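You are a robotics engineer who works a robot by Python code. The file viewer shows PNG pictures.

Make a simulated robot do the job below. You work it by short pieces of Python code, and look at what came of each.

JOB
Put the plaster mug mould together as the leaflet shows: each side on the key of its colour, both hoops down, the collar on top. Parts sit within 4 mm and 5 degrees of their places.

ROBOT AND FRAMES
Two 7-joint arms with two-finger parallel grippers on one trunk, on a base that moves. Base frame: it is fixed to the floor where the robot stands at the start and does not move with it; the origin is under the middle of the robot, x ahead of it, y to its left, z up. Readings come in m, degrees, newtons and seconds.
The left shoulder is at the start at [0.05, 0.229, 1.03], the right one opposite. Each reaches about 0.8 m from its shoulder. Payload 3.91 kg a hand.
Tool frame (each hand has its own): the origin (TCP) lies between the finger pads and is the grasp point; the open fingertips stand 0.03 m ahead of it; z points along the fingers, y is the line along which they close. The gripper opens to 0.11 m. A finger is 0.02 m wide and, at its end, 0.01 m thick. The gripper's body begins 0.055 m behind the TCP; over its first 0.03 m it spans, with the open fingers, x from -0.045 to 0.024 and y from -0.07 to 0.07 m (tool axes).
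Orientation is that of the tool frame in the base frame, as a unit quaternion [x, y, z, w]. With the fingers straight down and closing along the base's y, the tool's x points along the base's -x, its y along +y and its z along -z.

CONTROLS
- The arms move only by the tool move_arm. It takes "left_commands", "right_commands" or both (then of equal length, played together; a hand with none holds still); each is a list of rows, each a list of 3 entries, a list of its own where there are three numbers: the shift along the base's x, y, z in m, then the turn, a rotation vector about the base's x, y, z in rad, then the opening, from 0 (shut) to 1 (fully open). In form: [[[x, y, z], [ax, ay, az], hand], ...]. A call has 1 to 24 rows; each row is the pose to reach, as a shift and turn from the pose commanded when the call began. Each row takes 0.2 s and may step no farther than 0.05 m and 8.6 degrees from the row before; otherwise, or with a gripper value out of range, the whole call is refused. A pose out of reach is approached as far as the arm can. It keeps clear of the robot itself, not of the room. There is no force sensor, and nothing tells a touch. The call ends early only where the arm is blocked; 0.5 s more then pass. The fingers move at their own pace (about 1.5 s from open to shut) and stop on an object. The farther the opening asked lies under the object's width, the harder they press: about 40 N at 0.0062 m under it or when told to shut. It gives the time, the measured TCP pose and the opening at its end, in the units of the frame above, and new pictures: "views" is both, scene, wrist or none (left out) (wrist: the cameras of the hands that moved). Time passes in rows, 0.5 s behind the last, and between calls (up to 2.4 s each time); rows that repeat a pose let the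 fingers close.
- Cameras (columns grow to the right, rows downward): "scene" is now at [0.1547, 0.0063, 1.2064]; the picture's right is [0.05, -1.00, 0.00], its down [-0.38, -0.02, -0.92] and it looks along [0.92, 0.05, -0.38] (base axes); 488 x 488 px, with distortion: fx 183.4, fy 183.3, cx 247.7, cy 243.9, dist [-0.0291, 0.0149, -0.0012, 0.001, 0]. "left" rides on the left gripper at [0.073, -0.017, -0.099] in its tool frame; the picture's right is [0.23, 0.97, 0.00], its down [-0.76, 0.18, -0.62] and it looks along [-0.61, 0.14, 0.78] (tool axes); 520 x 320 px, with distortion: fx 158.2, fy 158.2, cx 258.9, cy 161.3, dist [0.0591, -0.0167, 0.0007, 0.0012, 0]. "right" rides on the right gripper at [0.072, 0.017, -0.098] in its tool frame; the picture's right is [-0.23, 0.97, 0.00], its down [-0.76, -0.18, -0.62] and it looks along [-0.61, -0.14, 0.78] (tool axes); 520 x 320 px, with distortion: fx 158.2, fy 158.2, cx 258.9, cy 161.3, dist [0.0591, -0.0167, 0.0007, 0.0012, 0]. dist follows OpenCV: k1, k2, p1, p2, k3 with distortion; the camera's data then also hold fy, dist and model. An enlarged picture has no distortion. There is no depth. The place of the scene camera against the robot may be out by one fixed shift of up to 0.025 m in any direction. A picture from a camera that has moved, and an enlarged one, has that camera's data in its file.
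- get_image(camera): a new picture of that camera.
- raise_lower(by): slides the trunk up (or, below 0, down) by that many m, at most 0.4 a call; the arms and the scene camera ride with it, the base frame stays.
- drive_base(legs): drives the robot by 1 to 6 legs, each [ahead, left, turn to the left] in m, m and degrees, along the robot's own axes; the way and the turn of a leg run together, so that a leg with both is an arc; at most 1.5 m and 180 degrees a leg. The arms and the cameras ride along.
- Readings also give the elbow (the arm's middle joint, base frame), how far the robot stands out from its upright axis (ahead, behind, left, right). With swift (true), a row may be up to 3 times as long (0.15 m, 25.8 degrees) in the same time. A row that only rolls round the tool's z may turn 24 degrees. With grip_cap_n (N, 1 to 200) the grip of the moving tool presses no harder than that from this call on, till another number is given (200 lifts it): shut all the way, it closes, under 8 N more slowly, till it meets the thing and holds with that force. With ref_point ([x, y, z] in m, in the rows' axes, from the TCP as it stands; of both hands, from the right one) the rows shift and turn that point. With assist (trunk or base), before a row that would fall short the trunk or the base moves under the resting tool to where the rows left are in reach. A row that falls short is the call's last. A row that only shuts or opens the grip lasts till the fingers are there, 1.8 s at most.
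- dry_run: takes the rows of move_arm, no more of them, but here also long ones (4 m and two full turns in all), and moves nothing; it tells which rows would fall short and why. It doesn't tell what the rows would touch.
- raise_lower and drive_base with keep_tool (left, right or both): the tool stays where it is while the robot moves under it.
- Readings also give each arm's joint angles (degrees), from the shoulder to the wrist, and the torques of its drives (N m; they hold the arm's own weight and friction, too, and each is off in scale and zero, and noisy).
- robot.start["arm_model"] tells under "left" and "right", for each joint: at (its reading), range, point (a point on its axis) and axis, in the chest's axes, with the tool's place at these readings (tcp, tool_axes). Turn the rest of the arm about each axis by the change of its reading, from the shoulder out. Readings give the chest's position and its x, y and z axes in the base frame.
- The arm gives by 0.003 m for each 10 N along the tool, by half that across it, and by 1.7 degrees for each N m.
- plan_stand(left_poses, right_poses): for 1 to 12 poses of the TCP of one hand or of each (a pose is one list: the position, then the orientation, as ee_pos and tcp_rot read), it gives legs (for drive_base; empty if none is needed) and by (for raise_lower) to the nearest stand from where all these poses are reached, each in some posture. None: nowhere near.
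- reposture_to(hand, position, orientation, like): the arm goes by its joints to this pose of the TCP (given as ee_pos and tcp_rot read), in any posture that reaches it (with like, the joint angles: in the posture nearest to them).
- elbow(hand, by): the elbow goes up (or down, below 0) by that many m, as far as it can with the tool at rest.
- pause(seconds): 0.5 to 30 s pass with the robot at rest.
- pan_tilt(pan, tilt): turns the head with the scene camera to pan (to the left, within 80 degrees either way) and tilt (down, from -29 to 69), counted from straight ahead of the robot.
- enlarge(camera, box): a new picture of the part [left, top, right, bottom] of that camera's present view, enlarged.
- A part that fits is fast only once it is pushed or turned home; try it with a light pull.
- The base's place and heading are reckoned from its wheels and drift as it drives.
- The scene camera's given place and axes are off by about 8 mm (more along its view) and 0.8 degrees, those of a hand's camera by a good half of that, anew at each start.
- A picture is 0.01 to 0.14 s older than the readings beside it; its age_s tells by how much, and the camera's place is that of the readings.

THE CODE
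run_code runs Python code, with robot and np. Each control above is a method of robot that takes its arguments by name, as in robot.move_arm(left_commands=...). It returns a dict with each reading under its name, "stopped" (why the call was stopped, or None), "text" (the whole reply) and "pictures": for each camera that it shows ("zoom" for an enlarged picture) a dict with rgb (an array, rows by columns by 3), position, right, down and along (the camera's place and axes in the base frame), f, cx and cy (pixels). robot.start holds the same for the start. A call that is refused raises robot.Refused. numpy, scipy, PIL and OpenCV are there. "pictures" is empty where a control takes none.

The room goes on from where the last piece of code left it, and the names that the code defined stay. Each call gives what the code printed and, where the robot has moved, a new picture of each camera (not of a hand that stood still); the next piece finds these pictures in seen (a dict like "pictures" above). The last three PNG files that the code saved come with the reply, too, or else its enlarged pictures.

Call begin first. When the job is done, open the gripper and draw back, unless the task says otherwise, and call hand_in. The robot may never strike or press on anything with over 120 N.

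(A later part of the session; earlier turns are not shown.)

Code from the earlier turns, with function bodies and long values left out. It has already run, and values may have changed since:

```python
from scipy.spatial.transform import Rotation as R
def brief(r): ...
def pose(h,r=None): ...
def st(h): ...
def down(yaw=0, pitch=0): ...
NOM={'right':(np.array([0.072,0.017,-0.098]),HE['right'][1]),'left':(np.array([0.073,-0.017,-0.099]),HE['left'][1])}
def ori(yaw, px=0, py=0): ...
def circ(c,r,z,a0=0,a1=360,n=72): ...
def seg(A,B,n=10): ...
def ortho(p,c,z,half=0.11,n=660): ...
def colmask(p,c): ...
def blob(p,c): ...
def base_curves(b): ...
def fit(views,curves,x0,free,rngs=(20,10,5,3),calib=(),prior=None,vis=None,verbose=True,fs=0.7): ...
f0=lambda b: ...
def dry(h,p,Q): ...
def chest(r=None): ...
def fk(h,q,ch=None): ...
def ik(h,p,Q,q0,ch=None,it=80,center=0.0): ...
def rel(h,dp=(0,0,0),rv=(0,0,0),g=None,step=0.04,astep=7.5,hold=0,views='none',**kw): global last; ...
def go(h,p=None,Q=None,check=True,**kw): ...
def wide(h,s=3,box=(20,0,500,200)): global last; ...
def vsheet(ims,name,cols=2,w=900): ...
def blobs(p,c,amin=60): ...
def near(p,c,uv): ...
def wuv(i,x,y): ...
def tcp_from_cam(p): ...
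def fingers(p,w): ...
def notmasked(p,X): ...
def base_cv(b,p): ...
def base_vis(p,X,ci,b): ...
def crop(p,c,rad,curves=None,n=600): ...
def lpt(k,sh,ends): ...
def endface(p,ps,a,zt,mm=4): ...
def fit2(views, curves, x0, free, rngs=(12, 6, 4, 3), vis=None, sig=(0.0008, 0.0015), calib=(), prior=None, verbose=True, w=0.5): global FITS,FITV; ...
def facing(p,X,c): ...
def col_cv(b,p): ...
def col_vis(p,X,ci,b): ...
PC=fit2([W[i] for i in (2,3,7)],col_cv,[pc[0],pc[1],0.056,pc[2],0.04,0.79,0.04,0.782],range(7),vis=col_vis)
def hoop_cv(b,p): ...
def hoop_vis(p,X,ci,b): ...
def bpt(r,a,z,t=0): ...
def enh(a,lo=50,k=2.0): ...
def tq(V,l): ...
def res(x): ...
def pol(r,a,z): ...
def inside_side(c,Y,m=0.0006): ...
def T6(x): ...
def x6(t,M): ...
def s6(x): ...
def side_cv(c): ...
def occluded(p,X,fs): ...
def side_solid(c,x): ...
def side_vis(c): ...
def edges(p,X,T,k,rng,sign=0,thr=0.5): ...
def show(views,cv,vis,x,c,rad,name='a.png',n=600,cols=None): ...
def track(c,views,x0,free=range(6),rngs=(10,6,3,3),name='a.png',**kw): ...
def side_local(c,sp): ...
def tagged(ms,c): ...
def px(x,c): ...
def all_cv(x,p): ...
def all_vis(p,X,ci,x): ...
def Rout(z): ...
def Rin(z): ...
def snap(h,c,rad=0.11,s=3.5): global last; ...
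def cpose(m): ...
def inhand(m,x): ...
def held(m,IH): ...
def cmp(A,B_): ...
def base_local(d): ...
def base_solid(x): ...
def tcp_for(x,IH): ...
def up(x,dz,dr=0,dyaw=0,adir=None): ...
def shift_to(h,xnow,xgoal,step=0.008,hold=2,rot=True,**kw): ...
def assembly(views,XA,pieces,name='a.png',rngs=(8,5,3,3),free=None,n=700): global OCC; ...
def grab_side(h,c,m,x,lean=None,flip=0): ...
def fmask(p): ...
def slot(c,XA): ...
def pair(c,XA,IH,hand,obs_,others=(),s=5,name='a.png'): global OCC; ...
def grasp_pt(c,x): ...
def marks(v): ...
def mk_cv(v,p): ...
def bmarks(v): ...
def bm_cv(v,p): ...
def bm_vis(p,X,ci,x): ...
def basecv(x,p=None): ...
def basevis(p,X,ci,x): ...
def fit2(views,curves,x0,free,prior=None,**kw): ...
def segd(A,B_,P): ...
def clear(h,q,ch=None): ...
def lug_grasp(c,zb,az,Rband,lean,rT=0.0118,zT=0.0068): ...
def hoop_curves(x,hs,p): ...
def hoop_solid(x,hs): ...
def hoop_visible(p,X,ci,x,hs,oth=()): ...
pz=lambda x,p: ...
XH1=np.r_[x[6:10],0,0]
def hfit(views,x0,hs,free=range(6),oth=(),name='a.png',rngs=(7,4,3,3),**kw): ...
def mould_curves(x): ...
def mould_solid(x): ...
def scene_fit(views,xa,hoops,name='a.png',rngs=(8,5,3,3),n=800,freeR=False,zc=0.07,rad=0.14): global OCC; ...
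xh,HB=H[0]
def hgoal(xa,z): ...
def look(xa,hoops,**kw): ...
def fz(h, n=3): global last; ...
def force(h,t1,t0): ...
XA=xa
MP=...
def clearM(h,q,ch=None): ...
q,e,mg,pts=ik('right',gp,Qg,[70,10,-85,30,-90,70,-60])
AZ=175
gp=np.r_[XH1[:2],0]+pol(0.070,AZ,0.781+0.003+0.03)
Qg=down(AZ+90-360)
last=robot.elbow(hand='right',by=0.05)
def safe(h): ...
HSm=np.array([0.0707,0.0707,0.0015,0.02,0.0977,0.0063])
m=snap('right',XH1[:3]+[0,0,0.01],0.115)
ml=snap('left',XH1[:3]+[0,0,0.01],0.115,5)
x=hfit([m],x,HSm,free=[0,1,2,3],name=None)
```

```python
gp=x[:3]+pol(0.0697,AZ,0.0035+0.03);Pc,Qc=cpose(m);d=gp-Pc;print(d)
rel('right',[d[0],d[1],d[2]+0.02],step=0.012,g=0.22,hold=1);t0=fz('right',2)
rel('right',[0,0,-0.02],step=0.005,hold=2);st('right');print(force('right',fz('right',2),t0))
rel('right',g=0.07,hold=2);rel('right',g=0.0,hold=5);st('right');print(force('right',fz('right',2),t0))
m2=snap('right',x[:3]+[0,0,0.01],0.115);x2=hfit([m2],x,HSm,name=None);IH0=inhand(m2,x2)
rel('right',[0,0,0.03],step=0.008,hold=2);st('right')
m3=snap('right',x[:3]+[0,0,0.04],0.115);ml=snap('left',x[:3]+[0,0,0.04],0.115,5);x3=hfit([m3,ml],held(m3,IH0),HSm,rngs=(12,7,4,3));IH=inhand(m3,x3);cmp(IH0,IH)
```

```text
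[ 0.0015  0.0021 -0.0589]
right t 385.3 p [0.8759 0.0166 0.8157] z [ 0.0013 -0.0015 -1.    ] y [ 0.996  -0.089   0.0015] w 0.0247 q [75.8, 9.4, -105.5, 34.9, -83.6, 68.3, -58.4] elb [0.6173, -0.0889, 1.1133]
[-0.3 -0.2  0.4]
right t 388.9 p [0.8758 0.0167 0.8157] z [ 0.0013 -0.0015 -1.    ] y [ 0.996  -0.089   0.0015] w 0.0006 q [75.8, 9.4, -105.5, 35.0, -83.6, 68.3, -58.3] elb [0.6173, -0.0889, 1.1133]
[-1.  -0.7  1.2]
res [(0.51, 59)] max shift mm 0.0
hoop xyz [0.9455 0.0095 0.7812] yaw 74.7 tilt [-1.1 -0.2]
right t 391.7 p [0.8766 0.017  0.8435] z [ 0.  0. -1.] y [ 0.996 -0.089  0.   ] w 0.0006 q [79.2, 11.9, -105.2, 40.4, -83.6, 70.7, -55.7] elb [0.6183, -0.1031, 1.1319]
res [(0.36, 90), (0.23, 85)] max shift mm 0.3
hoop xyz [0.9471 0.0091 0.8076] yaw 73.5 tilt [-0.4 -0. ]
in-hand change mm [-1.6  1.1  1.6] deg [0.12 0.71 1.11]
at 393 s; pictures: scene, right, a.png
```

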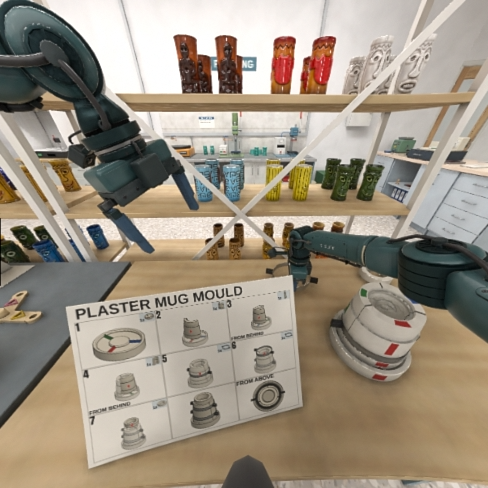

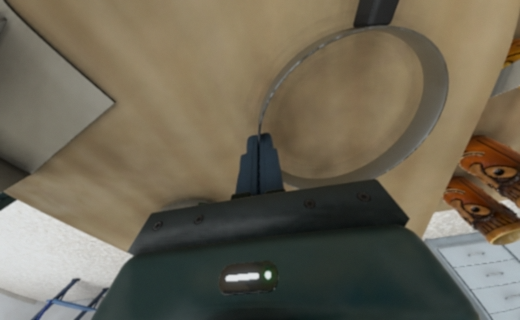

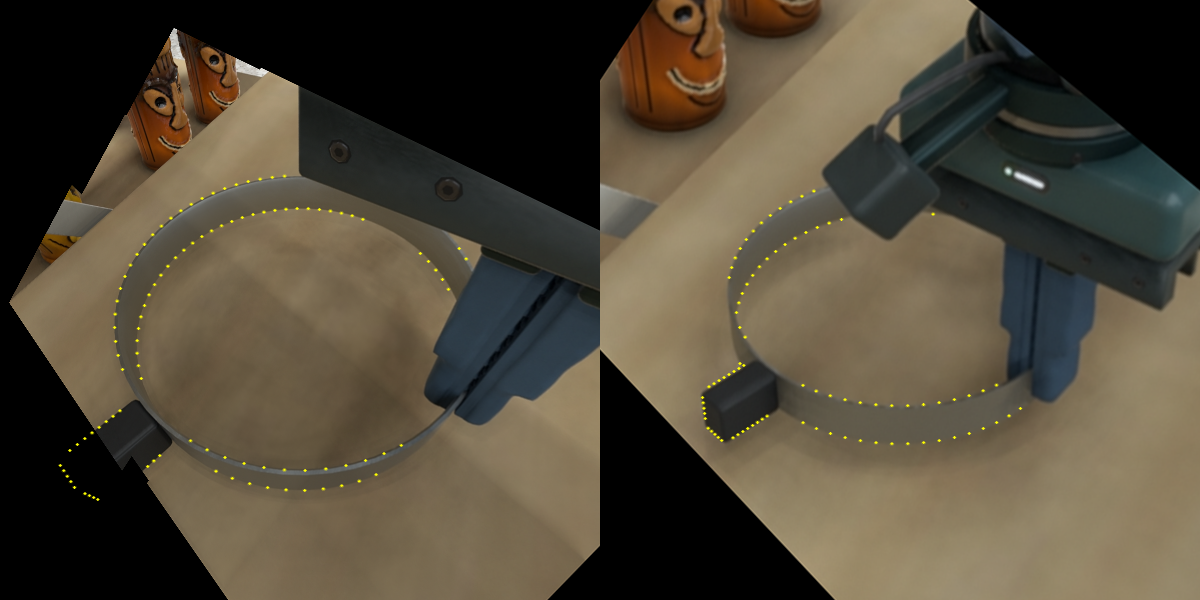

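```python
rel('right',[0,0,0.12],step=0.02);go('right',[0.83,0.0,1.09],step=0.025);st('right')
last=robot.raise_lower(by=0.035)
last=robot.drive_base(legs=[[0,-0.235,-0.5]]);brief(last)
xs=np.array([0.70,-0.405,0.780,np.radians(80),0,0])
P,Q=tcp_for(xs+[0,0,0.28,0,0,0],IH);go('right',P,Q,step=0.025)
P,Q=tcp_for(xs+[0,0,0.02,0,0,0],IH);print(go('right',P,Q,step=0.025,hold=2));st('right');safe('right')
m3=snap('right',xs[:3]+[0,0,0.03],0.115);x3=hfit([m3],held(m3,IH),HSm,rngs=(12,7,4,3));cmp(IH,inhand(m3,x3))
```

```text
right t 396.0 p [ 0.8325 -0.0002  1.0902] z [ 0.0014 -0.0015 -1.    ] y [ 0.9962 -0.0876  0.0015] w 0.0006 q [106.0, 27.0, -101.6, 69.1, -75.3, 91.2, -43.8] elb [0.5925, -0.1798, 1.2687]
stopped None
time_s 399.7
left_ee_pos [0.7082, 0.0837, 1.2139]
left_tcp_rot [0.854, 0.497, 0.008, 0.153]
left_grip_width 0.1098
left_joint angles [126.0, 46.0, -104.1, 106.6, -63.8, 77.5, 119.4]
left_elbow [0.5067, 0.3769, 1.3604]
right_ee_pos [0.8306, -0.2343, 1.1261]
right_tcp_rot [0.741, 0.671, 0.0, 0.001]
right_grip_width 0.0006
right_joint angles [106.5, 26.9, -102.4, 69.1, -74.6, 91.0, -43.9]
right_elbow [0.5915, -0.4166, 1.2997]
robot x, y, heading [0.2714, -0.0614, -0.3]
chest position [0.2676, -0.0615, 1.2294]
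trunk travel left (down, up) [-0.449, 0.054]
True
right t 405.2 p [ 0.6287 -0.4054  0.8371] z [-0.0029  0.0056 -1.    ] y [ 0.9997  0.0226 -0.0028] w 0.0006 q [81.4, 67.0, -120.2, 107.7, -106.8, 55.1, -44.8] elb [0.4478, -0.5683, 1.2029]
mould {'upper': 0.432, 'fore': 0.198, 'hand': 0.146, 'cam': 0.105} leaflet {'upper': 0.566, 'fore': 0.48, 'hand': 0.459, 'cam': 0.396}
res [(0.35, 89)] max shift mm 0.0
hoop xyz [ 0.6997 -0.405   0.8003] yaw 80.2 tilt [-0.   0.4]
in-hand change mm [-0.1  0.1 -0.6] deg [ 0.28  0.02 -0.04]
at 406 s; pictures: scene, right, left, a.png
```

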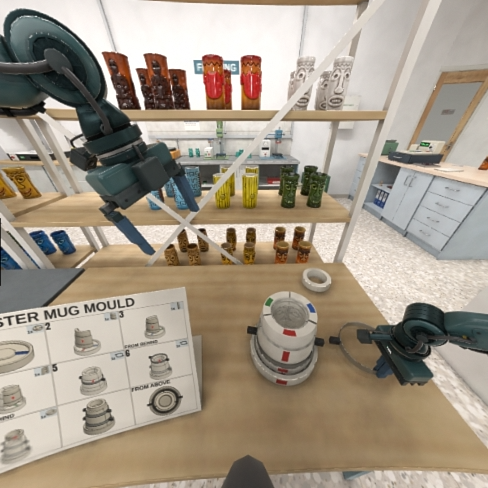

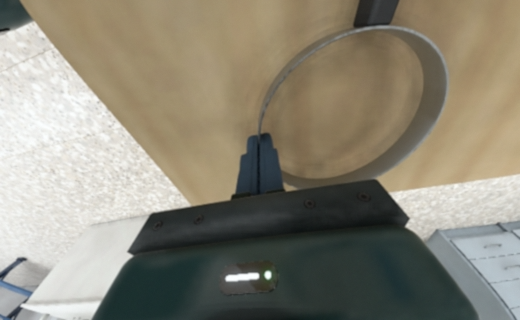

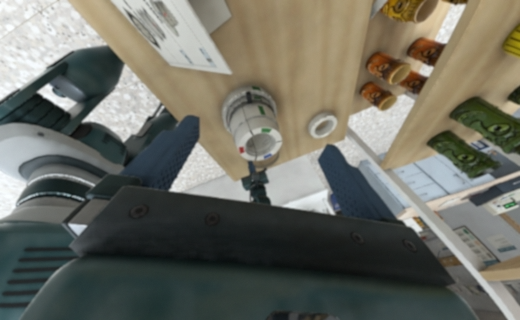

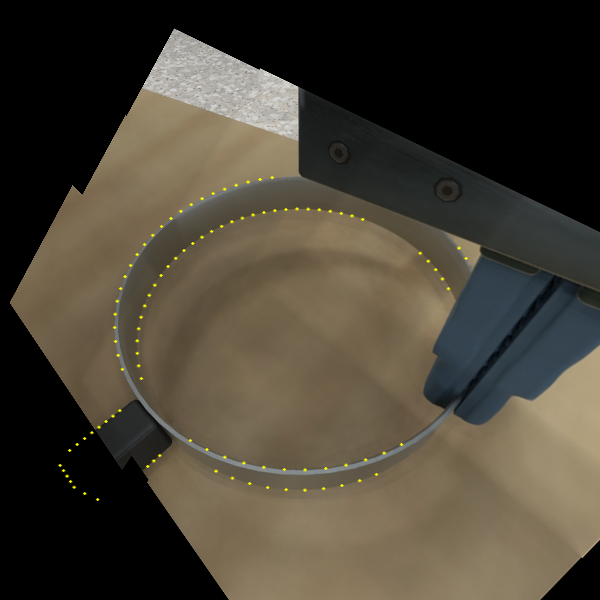

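```python
t0=fz('right',2);rel('right',[0,0,-0.016],step=0.005,hold=1)
for i in range(6):
    rel('right',[0,0,-0.002],hold=1);F=force('right',fz('right',2),t0);print(last['right_ee_pos'],F)
    if F[2]>1.8: break
rel('right',g=0.22,hold=3);rel('right',[0,0,0.06],step=0.015);rel('right',[0,-0.03,0.14],g=0.4)
P,Q=lug_grasp(xs,0.780,-100,0.0707,20)
go('right',[0.65,-0.47,1.02],ori(-185,0,10));go('right',P+[0,-0.02,0.17],Q);go('right',P+[0,-0.005,0.05],Q,step=0.02,hold=2);st('right');safe('right')
m=snap('right',xs[:3]+[0,0,0.01],0.115);x=hfit([m],xs,HSm,free=[0,1,2,3],rngs=(14,8,4,3))
```

```text
[0.6289, -0.4034, 0.8192] [ 0.8  0.3 -1.1]
[0.6303, -0.4045, 0.8168] [ 0.7  0.4 -1.3]
[0.63, -0.4036, 0.8162] [0.7 0.6 0.7]
[0.6299, -0.4036, 0.8162] [1.7 0.4 3.6]
right t 427.0 p [ 0.6854 -0.5022  0.8661] z [ 0.0606  0.3317 -0.9415] y [-0.9853  0.1707 -0.0033] w 0.0435 q [72.3, 72.9, -104.4, 80.8, -67.0, 54.1, 94.9] elb [0.4182, -0.5827, 1.2021]
mould {'upper': 0.44, 'fore': 0.344, 'hand': 0.23, 'cam': 0.337} leaflet {'upper': 0.567, 'fore': 0.638, 'hand': 0.563, 'cam': 0.659}
res [(0.24, 109)] max shift mm 0.0
hoop xyz [ 0.7004 -0.405   0.7804] yaw 80.2 tilt [0. 0.]
at 427 s; pictures: scene, right, a.png
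```

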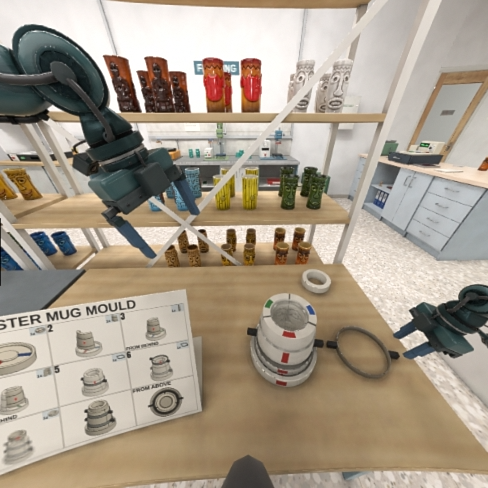

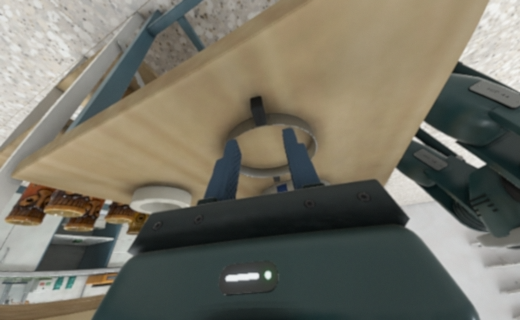

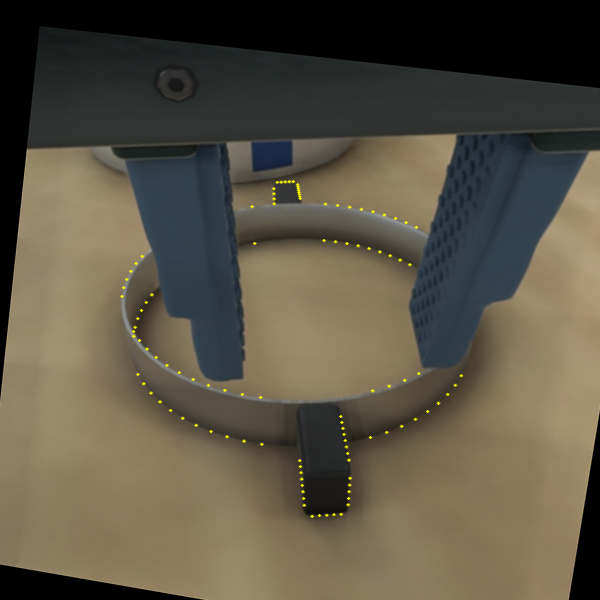

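```python
P,Q=lug_grasp(x,x[2],np.degrees(x[3])+180,0.0707,20,rT=0.0122,zT=0.0065);Pc,Qc=cpose(m);d=P-Pc;print(d)
rel('right',d+[0,0,0.02],(Q*Qc.inv()).as_rotvec(),step=0.012,g=0.33,hold=1);t0=fz('right',2)
rel('right',[0,0,-0.02],step=0.005,hold=2);st('right');print(force('right',fz('right',2),t0))
rel('right',g=0.18,hold=2);rel('right',g=0.0,hold=5);st('right');print(force('right',fz('right',2),t0))
m2=snap('right',x[:3]+[0,0,0.01],0.115);x2=hfit([m2],x,HSm,name=None);IH0=inhand(m2,x2)
rel('right',[0,0,0.03],step=0.008,hold=2);st('right')
m3=snap('right',x[:3]+[0,0,0.04],0.115);x3=hfit([m3],held(m3,IH0),HSm,rngs=(12,7,4,3),name='b.png');IH=inhand(m3,x3);cmp(IH0,IH)
assert 0.010<last['right_grip_width']<0.015
rel('right',[0,0,0.19],step=0.025)
P,Q=tcp_for(hgoal(XA,0.19),IH);go('right',P,Q,step=0.02);P,Q=tcp_for(hgoal(XA,0.165),IH);go('right',P,Q,step=0.01,hold=2);st('right')
go('left',[0.745,-0.05,1.11],ori(255,0,-8),step=0.025,hold=1);st('left')
xa,H=scene_fit([snap('right',XA[:3]+[0,0,0.10],0.17),snap('left',XA[:3]+[0,0,0.10],0.17,4.5)],XA,[(hgoal(XA,0.165),HSm),(hgoal(XA,0.0277),HB)],freeR=True,rngs=(12,7,4,3),zc=0.10,rad=0.15)
```

```text
[-0.0003  0.0045 -0.0506]
right t 430.9 p [ 0.684  -0.4971  0.8164] z [ 0.054   0.3391 -0.9392] y [-0.9858  0.1681  0.004 ] w 0.0364 q [70.2, 67.6, -110.2, 74.7, -60.9, 48.2, 89.8] elb [0.441, -0.57, 1.1824]
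[ 1.3  0.5 -1.7]
right t 434.5 p [ 0.6839 -0.4974  0.8162] z [ 0.053   0.3407 -0.9387] y [-0.9855  0.1693  0.0058] w 0.0132 q [70.2, 67.6, -110.2, 74.6, -60.9, 48.2, 89.7] elb [0.4383, -0.5725, 1.1829]
[0.  0.5 0.8]
res [(0.35, 57)] max shift mm 0.0
hoop xyz [ 0.7007 -0.4059  0.7806] yaw 80.4 tilt [-0.1 -0.2]
right t 437.3 p [ 0.6841 -0.4971  0.8458] z [ 0.0523  0.3353 -0.9407] y [-0.9858  0.1679  0.0051] w 0.0132 q [74.3, 70.9, -109.8, 79.4, -64.3, 51.4, 93.8] elb [0.426, -0.5784, 1.1945]
res [(0.28, 60)] max shift mm 0.0
hoop xyz [ 0.6997 -0.4038  0.8111] yaw 80.4 tilt [-0.1 -0.1]
in-hand change mm [-0.2  0.1  0.1] deg [-0.09 -0.1  -0.05]
right t 444.0 p [ 0.6914 -0.2587  1.013 ] z [ 0.0574  0.3358 -0.9402] y [-0.982   0.1887  0.0075] w 0.0132 q [91.0, 59.7, -100.9, 113.5, -83.7, 63.0, 151.6] elb [0.4884, -0.5486, 1.243]
left t 446.6 p [ 0.7429 -0.0498  1.1117] z [ 0.0003 -0.1381 -0.9904] y [ 0.9659 -0.2562  0.0361] w 0.1098 q [111.7, 16.6, -109.1, 87.0, -64.7, 72.1, 139.2] elb [0.6025, 0.2351, 1.3484]
res [(0.62, 331), (0.64, 471)] max shift mm 0.4
base xyz [ 0.7048 -0.1661  0.8102] yaw 169.9 tilt [0. 0.]
hoop R 0.0711 off mm [  3.1  -1.  163.9] yaw off -0.76 tilt [-0.27  0.06]
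hoop R 0.0783 off mm [ 0.1  2.4 26.5] yaw off 0.16 tilt [0.8  0.12]
at 448 s; pictures: scene, right, left, b.png, a.png
```

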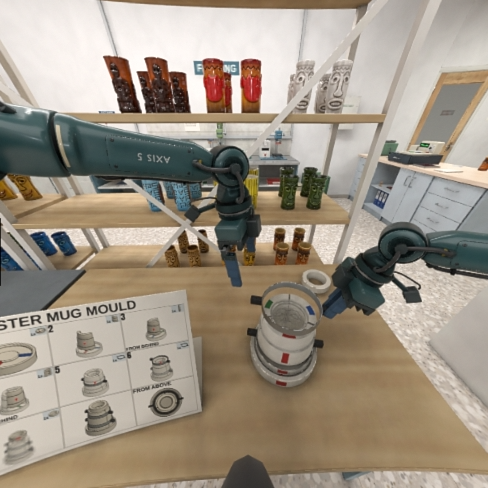

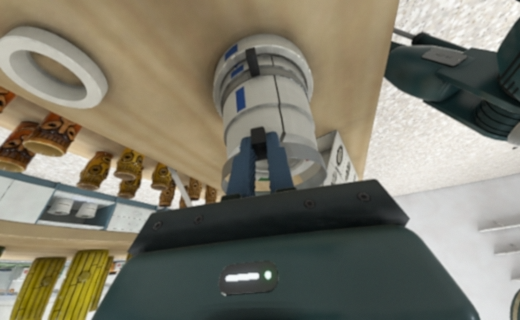

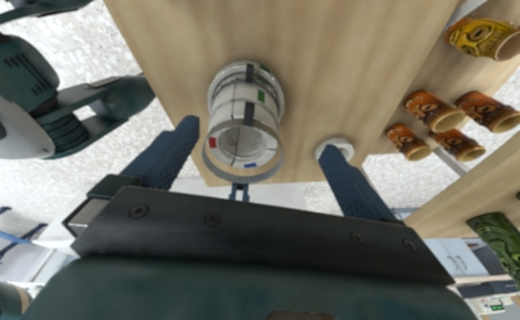

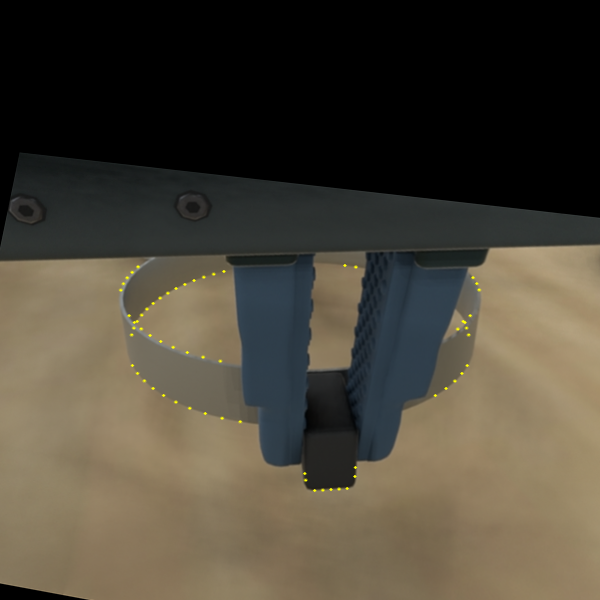

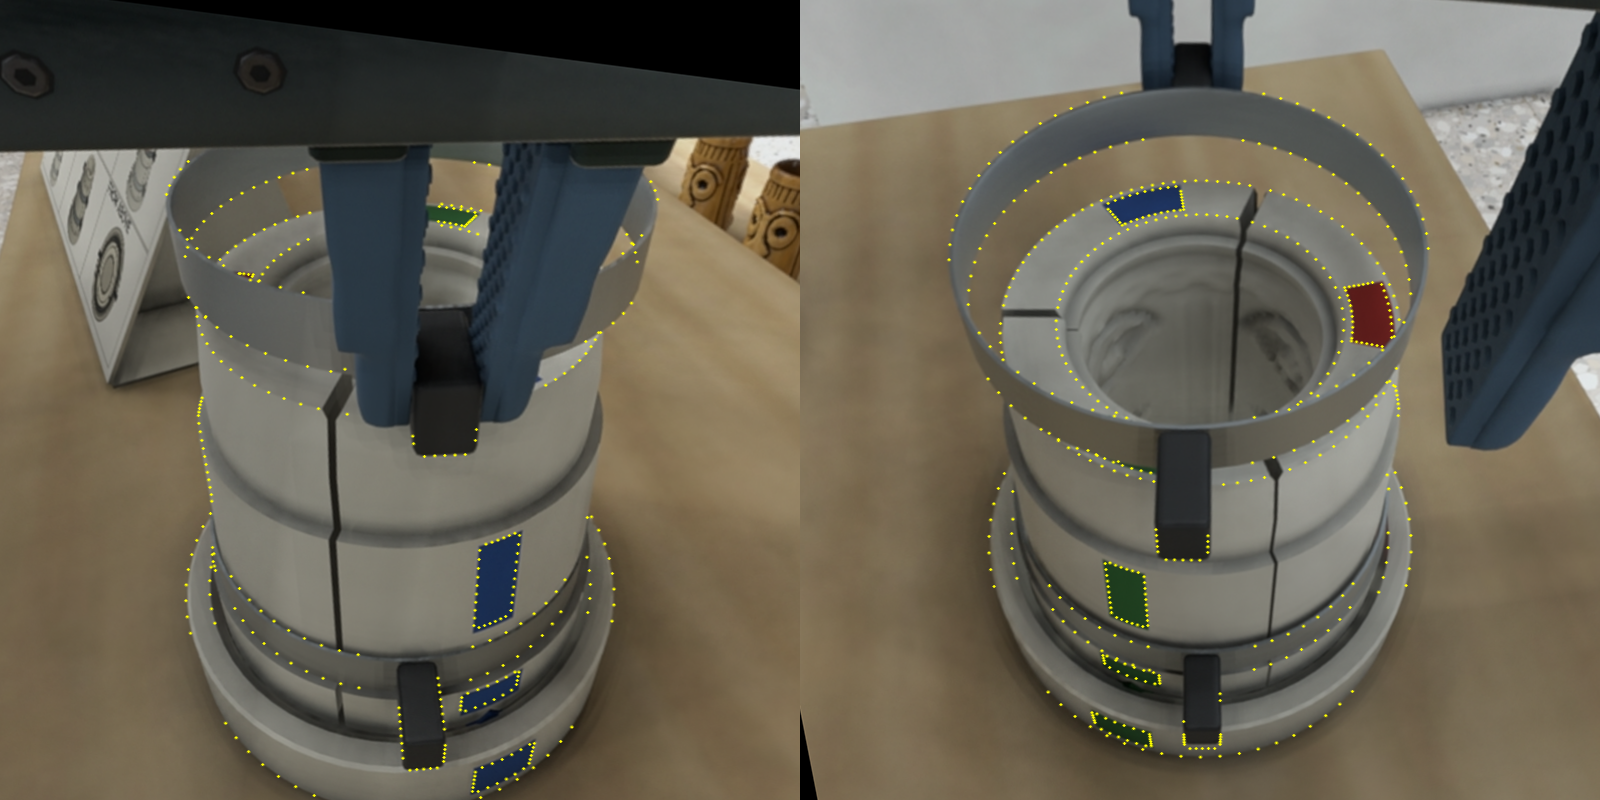

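```python
xh,HSm=H[0];HSm[:2]=0.0709;HSm[4]=0.098
shift_to('right',xh,hgoal(xa,0.151),step=0.005);t0=fz('right',2)
BIG=(hgoal(XA,0.0277),HB)
EXTRA=[hoop_solid(*BIG)]
xa,H=look(xa,[(hgoal(xa,0.151),HSm)],rngs=(7,4,3,3),zc=0.10);xh=H[0][0]
```

```text
shift [ -1.9   0.7 -13.3] turn [ 0.27 -0.06  0.76]
res [(0.68, 267), (0.67, 427)] max shift mm 0.5
base xyz [ 0.7052 -0.1661  0.8104] yaw 169.8 tilt [0. 0.]
hoop R 0.0709 off mm [  0.1   0.1 151.6] yaw off 0.35 tilt [-0.24  0.15]
at 451 s; pictures: scene, right, a.png
```

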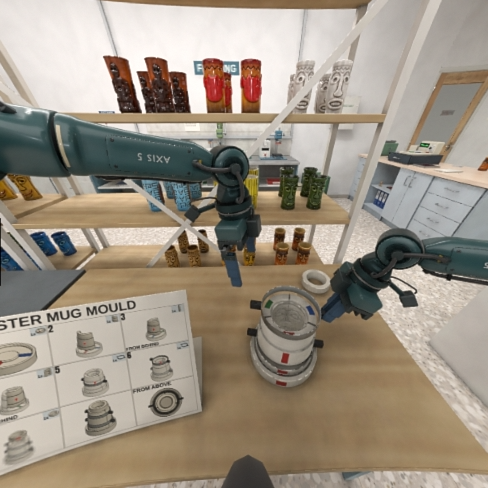

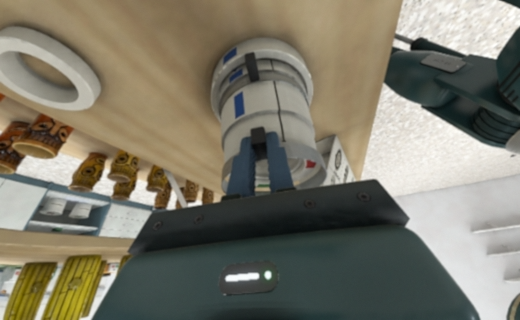

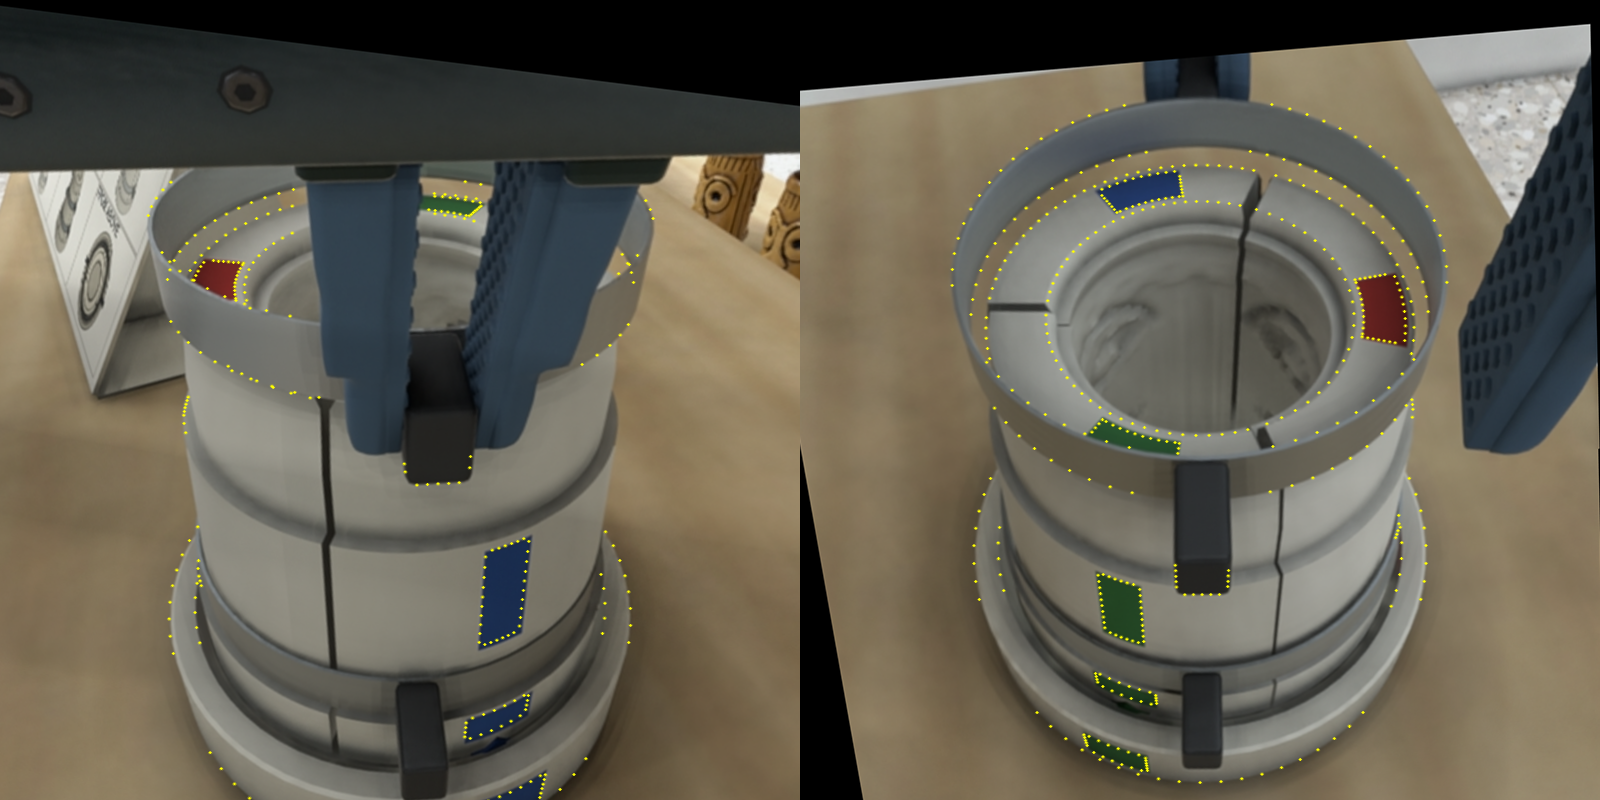

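```python
for dz in (-0.010,-0.012,-0.010,-0.006,-0.004,-0.003,-0.002,-0.002,-0.002,-0.002,-0.002):
    rel('right',[0,0,dz],step=0.004,hold=1);F=force('right',fz('right',2),t0);print(last['right_ee_pos'],F)
    if F[2]>5 or np.linalg.norm(F)>9: break
xa,H=look(xa,[(hgoal(xa,0.103),HSm)],rngs=(7,4,3,3),zc=0.09);xh=H[0][0]
```

```text
[0.6895, -0.2577, 0.9888] [ 1.   0.4 -0.7]
[0.6899, -0.2567, 0.9764] [ 1.5  1.2 -1.4]
[0.688, -0.2576, 0.9669] [ 1.6  1.1 -1.3]
[0.6896, -0.2568, 0.9609] [ 2.1  1.2 -1.9]
[0.6888, -0.2576, 0.957] [ 1.9  1.3 -1.9]
[0.6885, -0.2588, 0.954] [ 2.6  1.7 -2.3]
[0.6893, -0.2593, 0.9528] [ 1.9  0.7 -1.6]
[0.6902, -0.2582, 0.9517] [ 2.   0.8 -1.8]
[0.6902, -0.259, 0.9509] [3.2 2.8 1.6]
[0.6902, -0.2591, 0.9508] [1.6 1.2 5.4]
res [(0.65, 171), (0.39, 394)] max shift mm 0.9
base xyz [ 0.705  -0.1654  0.8102] yaw 169.5 tilt [0. 0.]
hoop R 0.0709 off mm [  0.5   0.3 102.1] yaw off 0.56 tilt [-0.01  0.47]
at 469 s; pictures: scene, right, a.png
```

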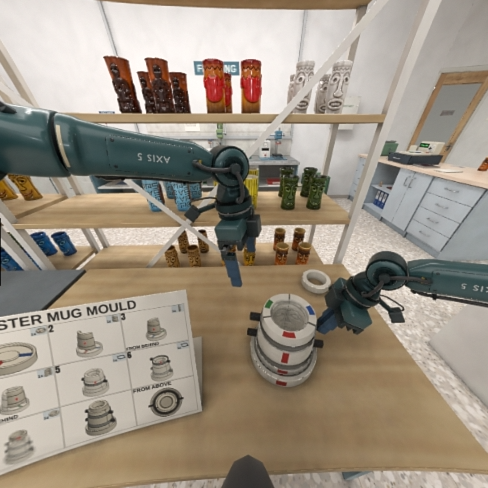

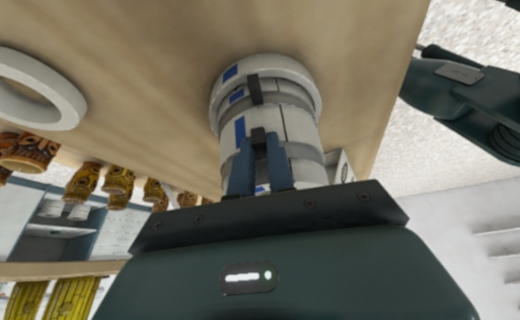

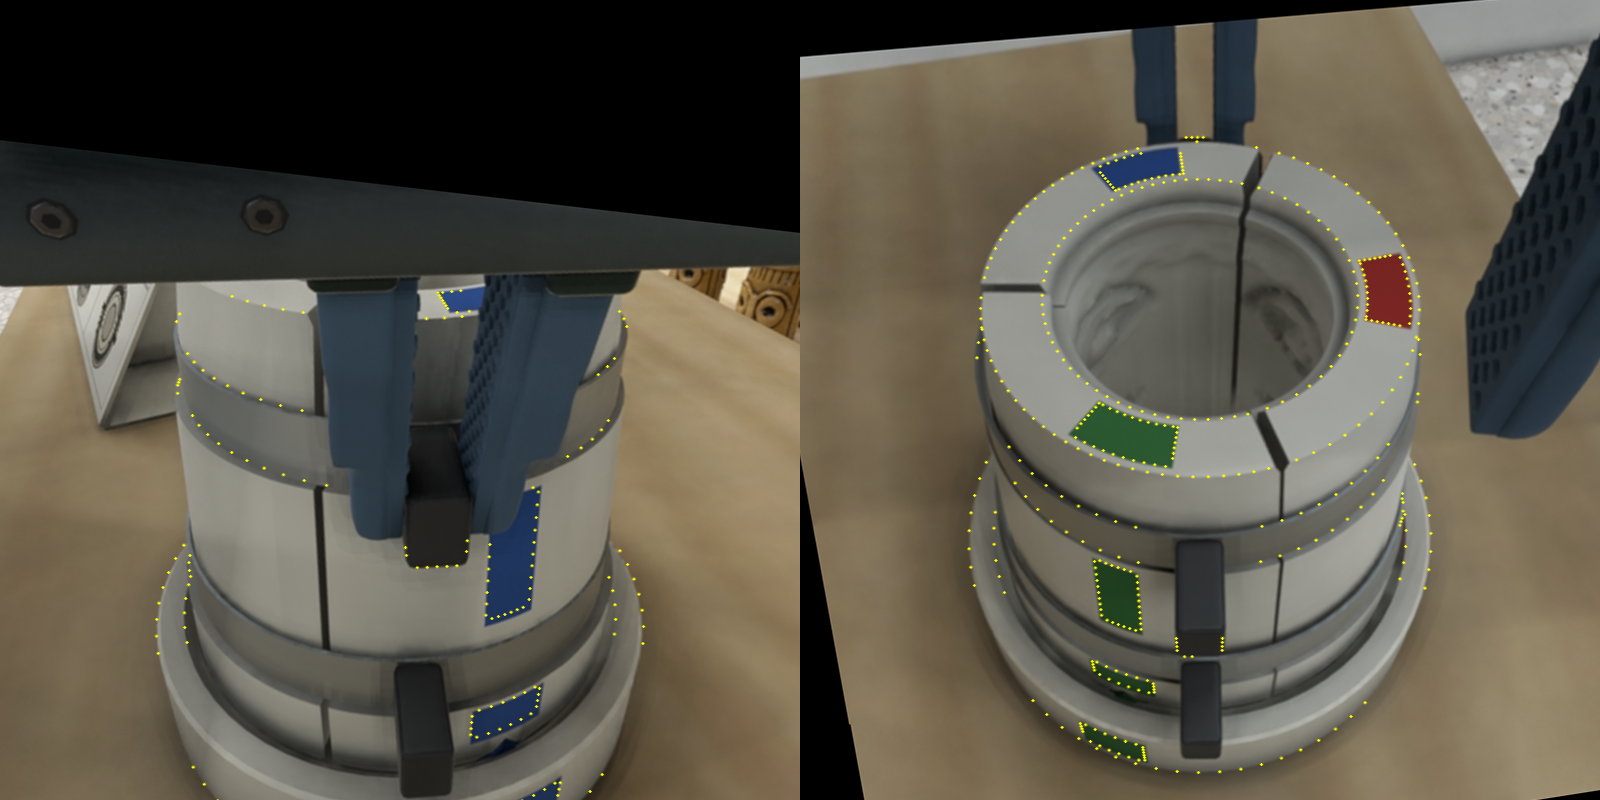

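```python
rel('right',[0,0,0.002],hold=1);rel('right',g=0.3,hold=4)
P,Q=pose('right');rel('right',-Q.apply([0,0,0.05]),step=0.012);rel('right',[0,-0.05,0.03],step=0.02,hold=1,g=1.0);st('right')
EXTRA=[]
xa,H=look(xa,[(hgoal(xa,0.102),HSm),(hgoal(xa,0.0277),HB)],rngs=(4,3,3),zc=0.08);XA=xa;HH=H
AZ=-130;LN=14
def collar_grasp(c,ztop,az,lean):
    Q=R.from_rotvec(-np.radians(lean)*pol(1,az+180,0))*down(az+270)
    T=np.r_[c[:2],ztop]+pol(0.0468,az,-0.021)+pol(0.002,az+90,0)
    return T-Q.apply([0,0,0.03]),Q
P,Q=collar_grasp(PC,PC[3],AZ,LN);print(P,Q.as_matrix())
for rx in (0.275,0.288):
  for cz_ in (1.17,1.14,1.11):
    ch=(np.array([rx,-0.11,cz_]),np.eye(3));q,e,mg,pts=ik('right',P,Q,[70,10,-95,40,-90,70,60],ch=ch);print(rx,cz_,q.round(0),round(e,4),{k:float(v) for k,v in clearM('right',q,ch).items()})
```

```text
right t 473.6 p [ 0.6851 -0.3243  1.0256] z [ 0.0563  0.3336 -0.941 ] y [-0.9857  0.1687  0.0008] w 0.1098 q [93.5, 69.6, -100.4, 112.4, -78.7, 67.5, 139.0] elb [0.4417, -0.5766, 1.2422]
res [(0.52, 511), (0.53, 454)] max shift mm 0.4
base xyz [ 0.705 -0.166  0.811] yaw 169.7 tilt [0. 0.]
hoop R 0.0709 off mm [  0.9   0.6 101. ] yaw off 0.53 tilt [0.46 0.42]
hoop R 0.0780 off mm [-0.4  0.8 27.6] yaw off 0.15 tilt [-0.25  0.77]
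[ 0.9507 -0.3814  0.8238] [[ 0.7433 -0.6428  0.1853]
 [-0.6237 -0.766  -0.1555]
 [ 0.2419 -0.     -0.9703]]
0.275 1.17 [ 75.   5. -96.   8. -95.  64.  46.] 0.0009 {'upper': 0.183, 'fore': 0.153, 'hand': 0.205, 'cam': 0.277}
0.275 1.14 [ 79.  13. -98.  24. -97.  68.  55.] 0.0001 {'upper': 0.208, 'fore': 0.17, 'hand': 0.205, 'cam': 0.278}
0.275 1.11 [ 82.  16. -98.  30. -97.  71.  58.] 0.0 {'upper': 0.215, 'fore': 0.174, 'hand': 0.205, 'cam': 0.278}
0.288 1.17 [ 77.  16. -99.  30. -98.  65.  59.] 0.0 {'upper': 0.228, 'fore': 0.182, 'hand': 0.205, 'cam': 0.278}
0.288 1.14 [ 80.  19. -99.  36. -98.  68.  62.] 0.0 {'upper': 0.234, 'fore': 0.185, 'hand': 0.205, 'cam': 0.278}
0.288 1.11 [ 83.  21. -99.  40. -98.  71.  63.] 0.0 {'upper': 0.236, 'fore': 0.187, 'hand': 0.205, 'cam': 0.278}
at 475 s; pictures: scene, right, a.png
```

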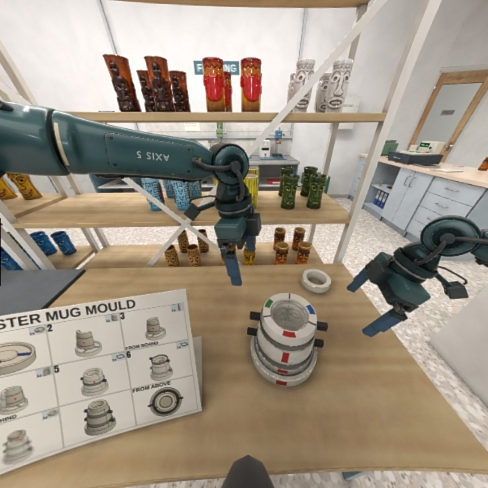

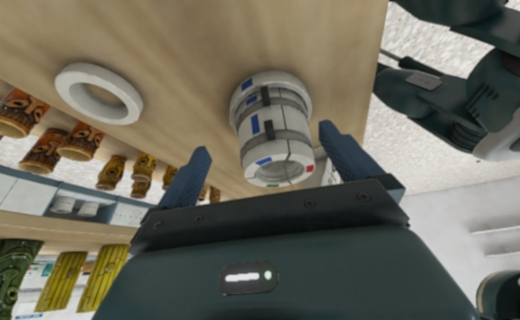

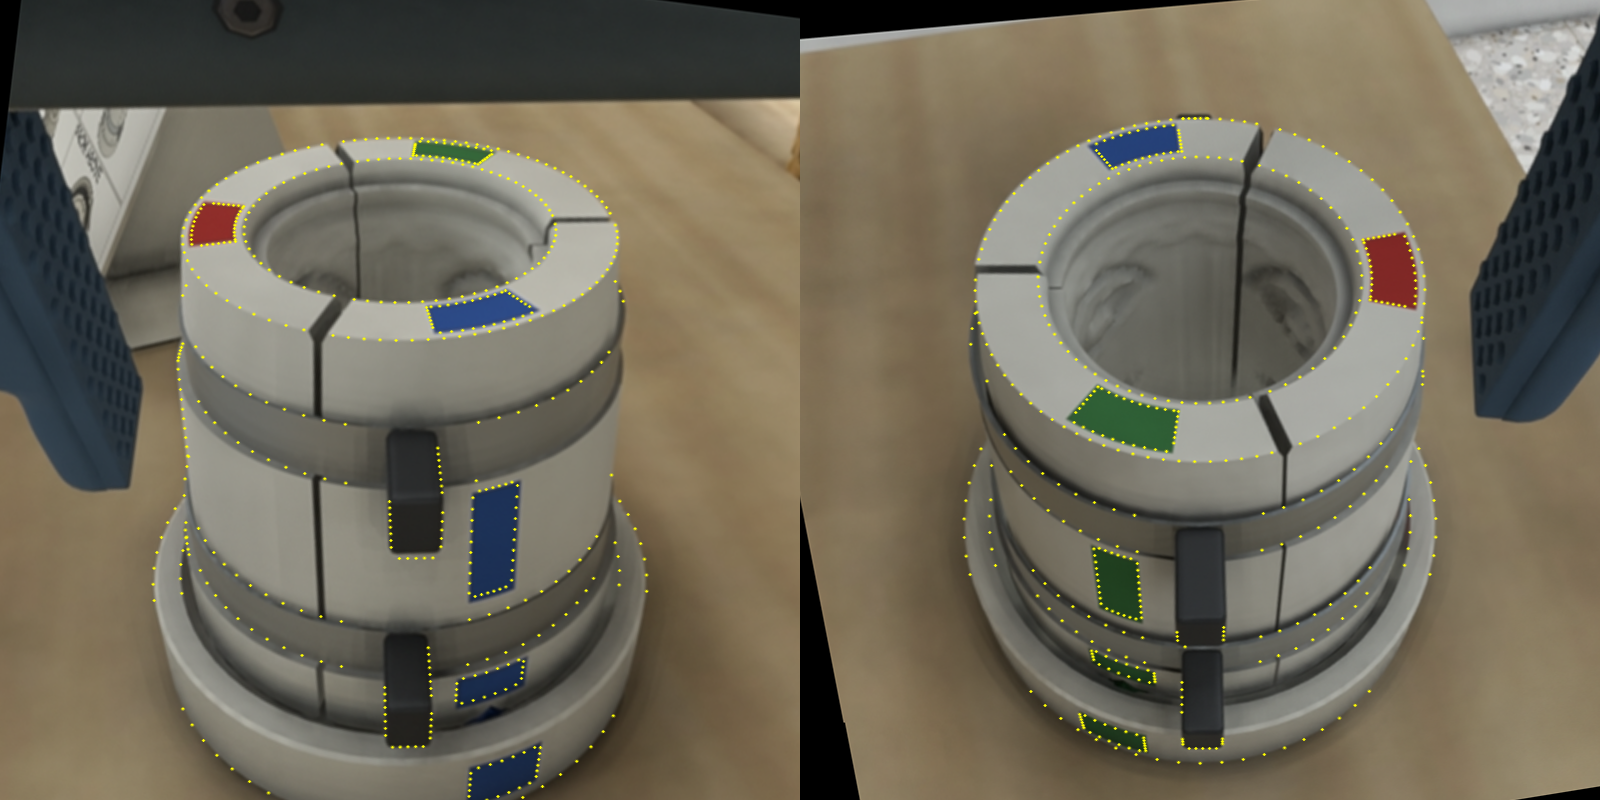

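```python
go('left',[0.74,0.02,1.22],ori(255,5,-12));go('right',[0.74,-0.37,1.14],ori(-220,10,0),g=0.45)
last=robot.drive_base(legs=[[0.0,-0.05,0.3],[0.014,0,0]]);brief(last)
last=robot.raise_lower(by=-0.075);print(last['stopped'],last['chest position'],last['stands out'])
P,Q=collar_grasp(PC,PC[3],AZ,LN)
go('right',P+[-0.02,0,0.19],Q);print(go('right',P+[0,0,0.065],Q,step=0.02,hold=2));st('right');safe('right')
# collar model, origin at the centre of its top face
CS=np.array([0.0567,0.0403,-0.0295,0.0352,-0.0345])
def collar_cv(x,p=None):
    t,M=T6(x);C=[circ((0,0),CS[0],-0.0008),circ((0,0),CS[1],0),circ((0,0),CS[0],CS[2]),circ((0,0),CS[3],CS[4])]
    return [(X@M.T+t,T@M.T,'any',0) for X,T in C]
def collar_solid(x):
    t,M=T6(x)
    def f(Y):
        Y=(Y-t)@M;r=np.hypot(Y[...,0],Y[...,1]);z=Y[...,2]
        return (z<-0.0012)&(z>CS[4]+0.001)&(r>CS[1]+(CS[3]-CS[1])*z/CS[4]+0.0007)&(r<np.where(z>CS[2]+0.0007,CS[0]-0.0007,0.044))
    return f
def collar_vis(p,X,ci,x):
    d=facing(p,X,x);return notmasked(p,X)&[d<-0.05,d<2,d>0.1,d<-0.02][ci]&~occluded(p,X,[collar_solid(x)]+EXTRA)
def cfit(views,x0,free=(0,1,2,4,5),name='a.png',rngs=(10,6,3,3)):
    x=fit2(views,collar_cv,x0,free,vis=collar_vis,rngs=rngs);print('collar',s6(x))
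    if name: show(FITV,collar_cv,collar_vis,x,x[:3]-[0,0,0.015],0.085,name)
    return x
XC=np.r_[PC[:2],PC[3],0,0,0]
m=snap('right',XC[:3],0.08);x=cfit([m],XC,free=[0,1,2],rngs=(18,9,4,3))
```

```text
stopped None
time_s 480.0
left_ee_pos [0.7561, -0.0274, 1.2181]
left_tcp_rot [0.787, 0.607, -0.029, 0.109]
left_grip_width 0.1098
left_joint angles [122.4, 30.3, -104.9, 92.1, -60.3, 78.9, 133.5]
left_elbow [0.5688, 0.2574, 1.387]
right_ee_pos [0.7573, -0.4169, 1.14]
right_tcp_rot [0.937, -0.341, 0.078, -0.028]
right_grip_width 0.0494
right_joint angles [105.4, 61.1, -94.1, 103.1, -87.1, 90.4, 81.9]
right_elbow [0.4909, -0.6013, 1.2857]
robot x, y, heading [0.2816, -0.1111, -0.4]
chest position [0.2814, -0.1121, 1.2427]
trunk travel left (down, up) [-0.463, 0.04]
None [0.2808, -0.1113, 1.1702] [0.545, 0.295, 0.437, 0.555]
True
right t 484.8 p [ 0.9493 -0.38    0.8909] z [ 0.1883 -0.1506 -0.9705] y [-0.64   -0.7683 -0.005 ] w 0.0494 q [83.2, 19.2, -97.9, 37.0, -98.1, 71.4, 61.0] elb [0.6288, -0.4248, 1.1321]
mould {'upper': 0.265, 'fore': 0.217, 'hand': 0.221, 'cam': 0.302} leaflet {'upper': 0.511, 'fore': 0.471, 'hand': 0.48, 'cam': 0.572}
res [(0.33, 131)] max shift mm 0.0
collar xyz [ 0.9837 -0.3503  0.817 ] yaw 0.0 tilt [0. 0.]
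at 485 s; pictures: scene, right, left, a.png
```

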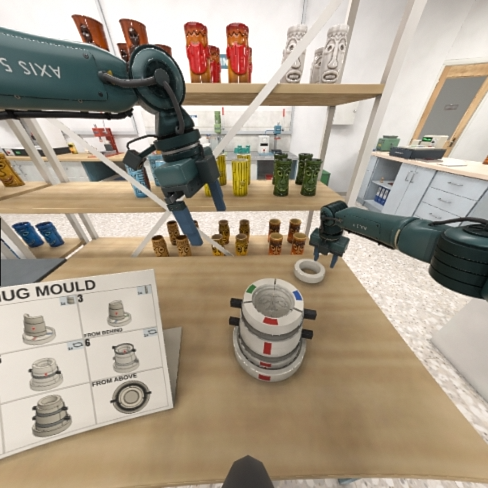

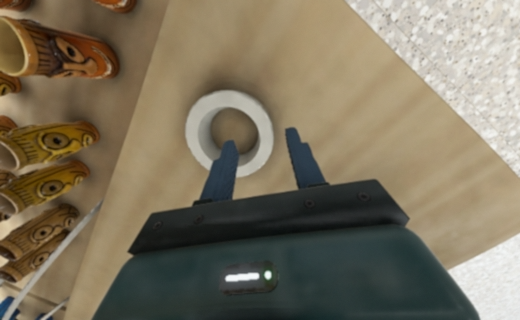

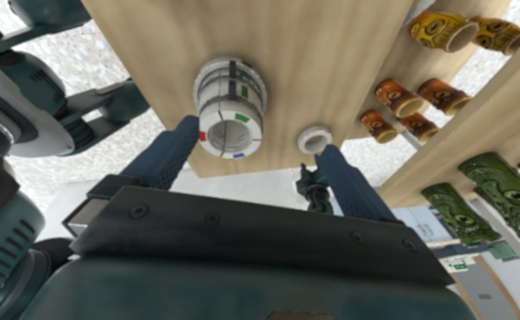

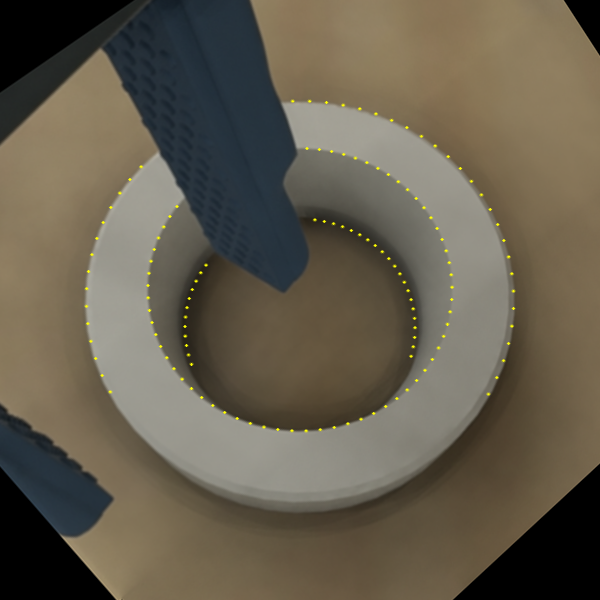

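```python
rel('right',[0,0,0.03]);last=robot.raise_lower(by=-0.03);st('right');print(last['chest position'])
m=snap('right',XC[:3],0.08);x=cfit([m],x,free=[0,1,2],name=None)
P,Q=collar_grasp(x,x[2],AZ,LN);Pc,Qc=cpose(m);d=P-Pc;print(d,dry('right',pose('right')[0]+d,Q)['text'])
rel('right',[d[0],d[1],0],(Q*Qc.inv()).as_rotvec(),hold=1);rel('right',[0,0,d[2]+0.02],step=0.012);t0=fz('right',2)
rel('right',[0,0,-0.02],step=0.006,hold=2);st('right');print(force('right',fz('right',2),t0))
m1=snap('right',XC[:3],0.08);x1=cfit([m1],x,free=[0,1,2]);print('left over',(collar_grasp(x1,x1[2],AZ,LN)[0]-cpose(m1)[0])*1000)
```

```text
right t 487.0 p [ 0.9516 -0.3822  0.8914] z [ 0.1831 -0.1531 -0.9711] y [-0.6419 -0.7668 -0.0001] w 0.0494 q [87.0, 20.0, -100.1, 38.8, -95.2, 73.9, 61.1] elb [0.6281, -0.4308, 1.121]
[0.2808, -0.112, 1.1397]
res [(0.33, 132)] max shift mm 0.0
collar xyz [ 0.9841 -0.3505  0.8164] yaw 0.0 tilt [0. 0.]
[-0.0029 -0.0012 -0.0661] every row is in reach
right t 491.9 p [ 0.9468 -0.381   0.8246] z [ 0.1859 -0.1566 -0.97  ] y [-0.6439 -0.7651  0.0001] w 0.0494 q [80.3, 17.3, -100.7, 33.5, -96.4, 67.4, 60.5] elb [0.6304, -0.4164, 1.0861]
[-0.7  0.3  0.3]
res [(0.41, 125)] max shift mm 0.0
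collar xyz [ 0.9836 -0.3513  0.8164] yaw 0.0 tilt [0. 0.]
left over [ 0.4037 -1.0696 -0.6433]
at 493 s; pictures: scene, right, left, a.png
```

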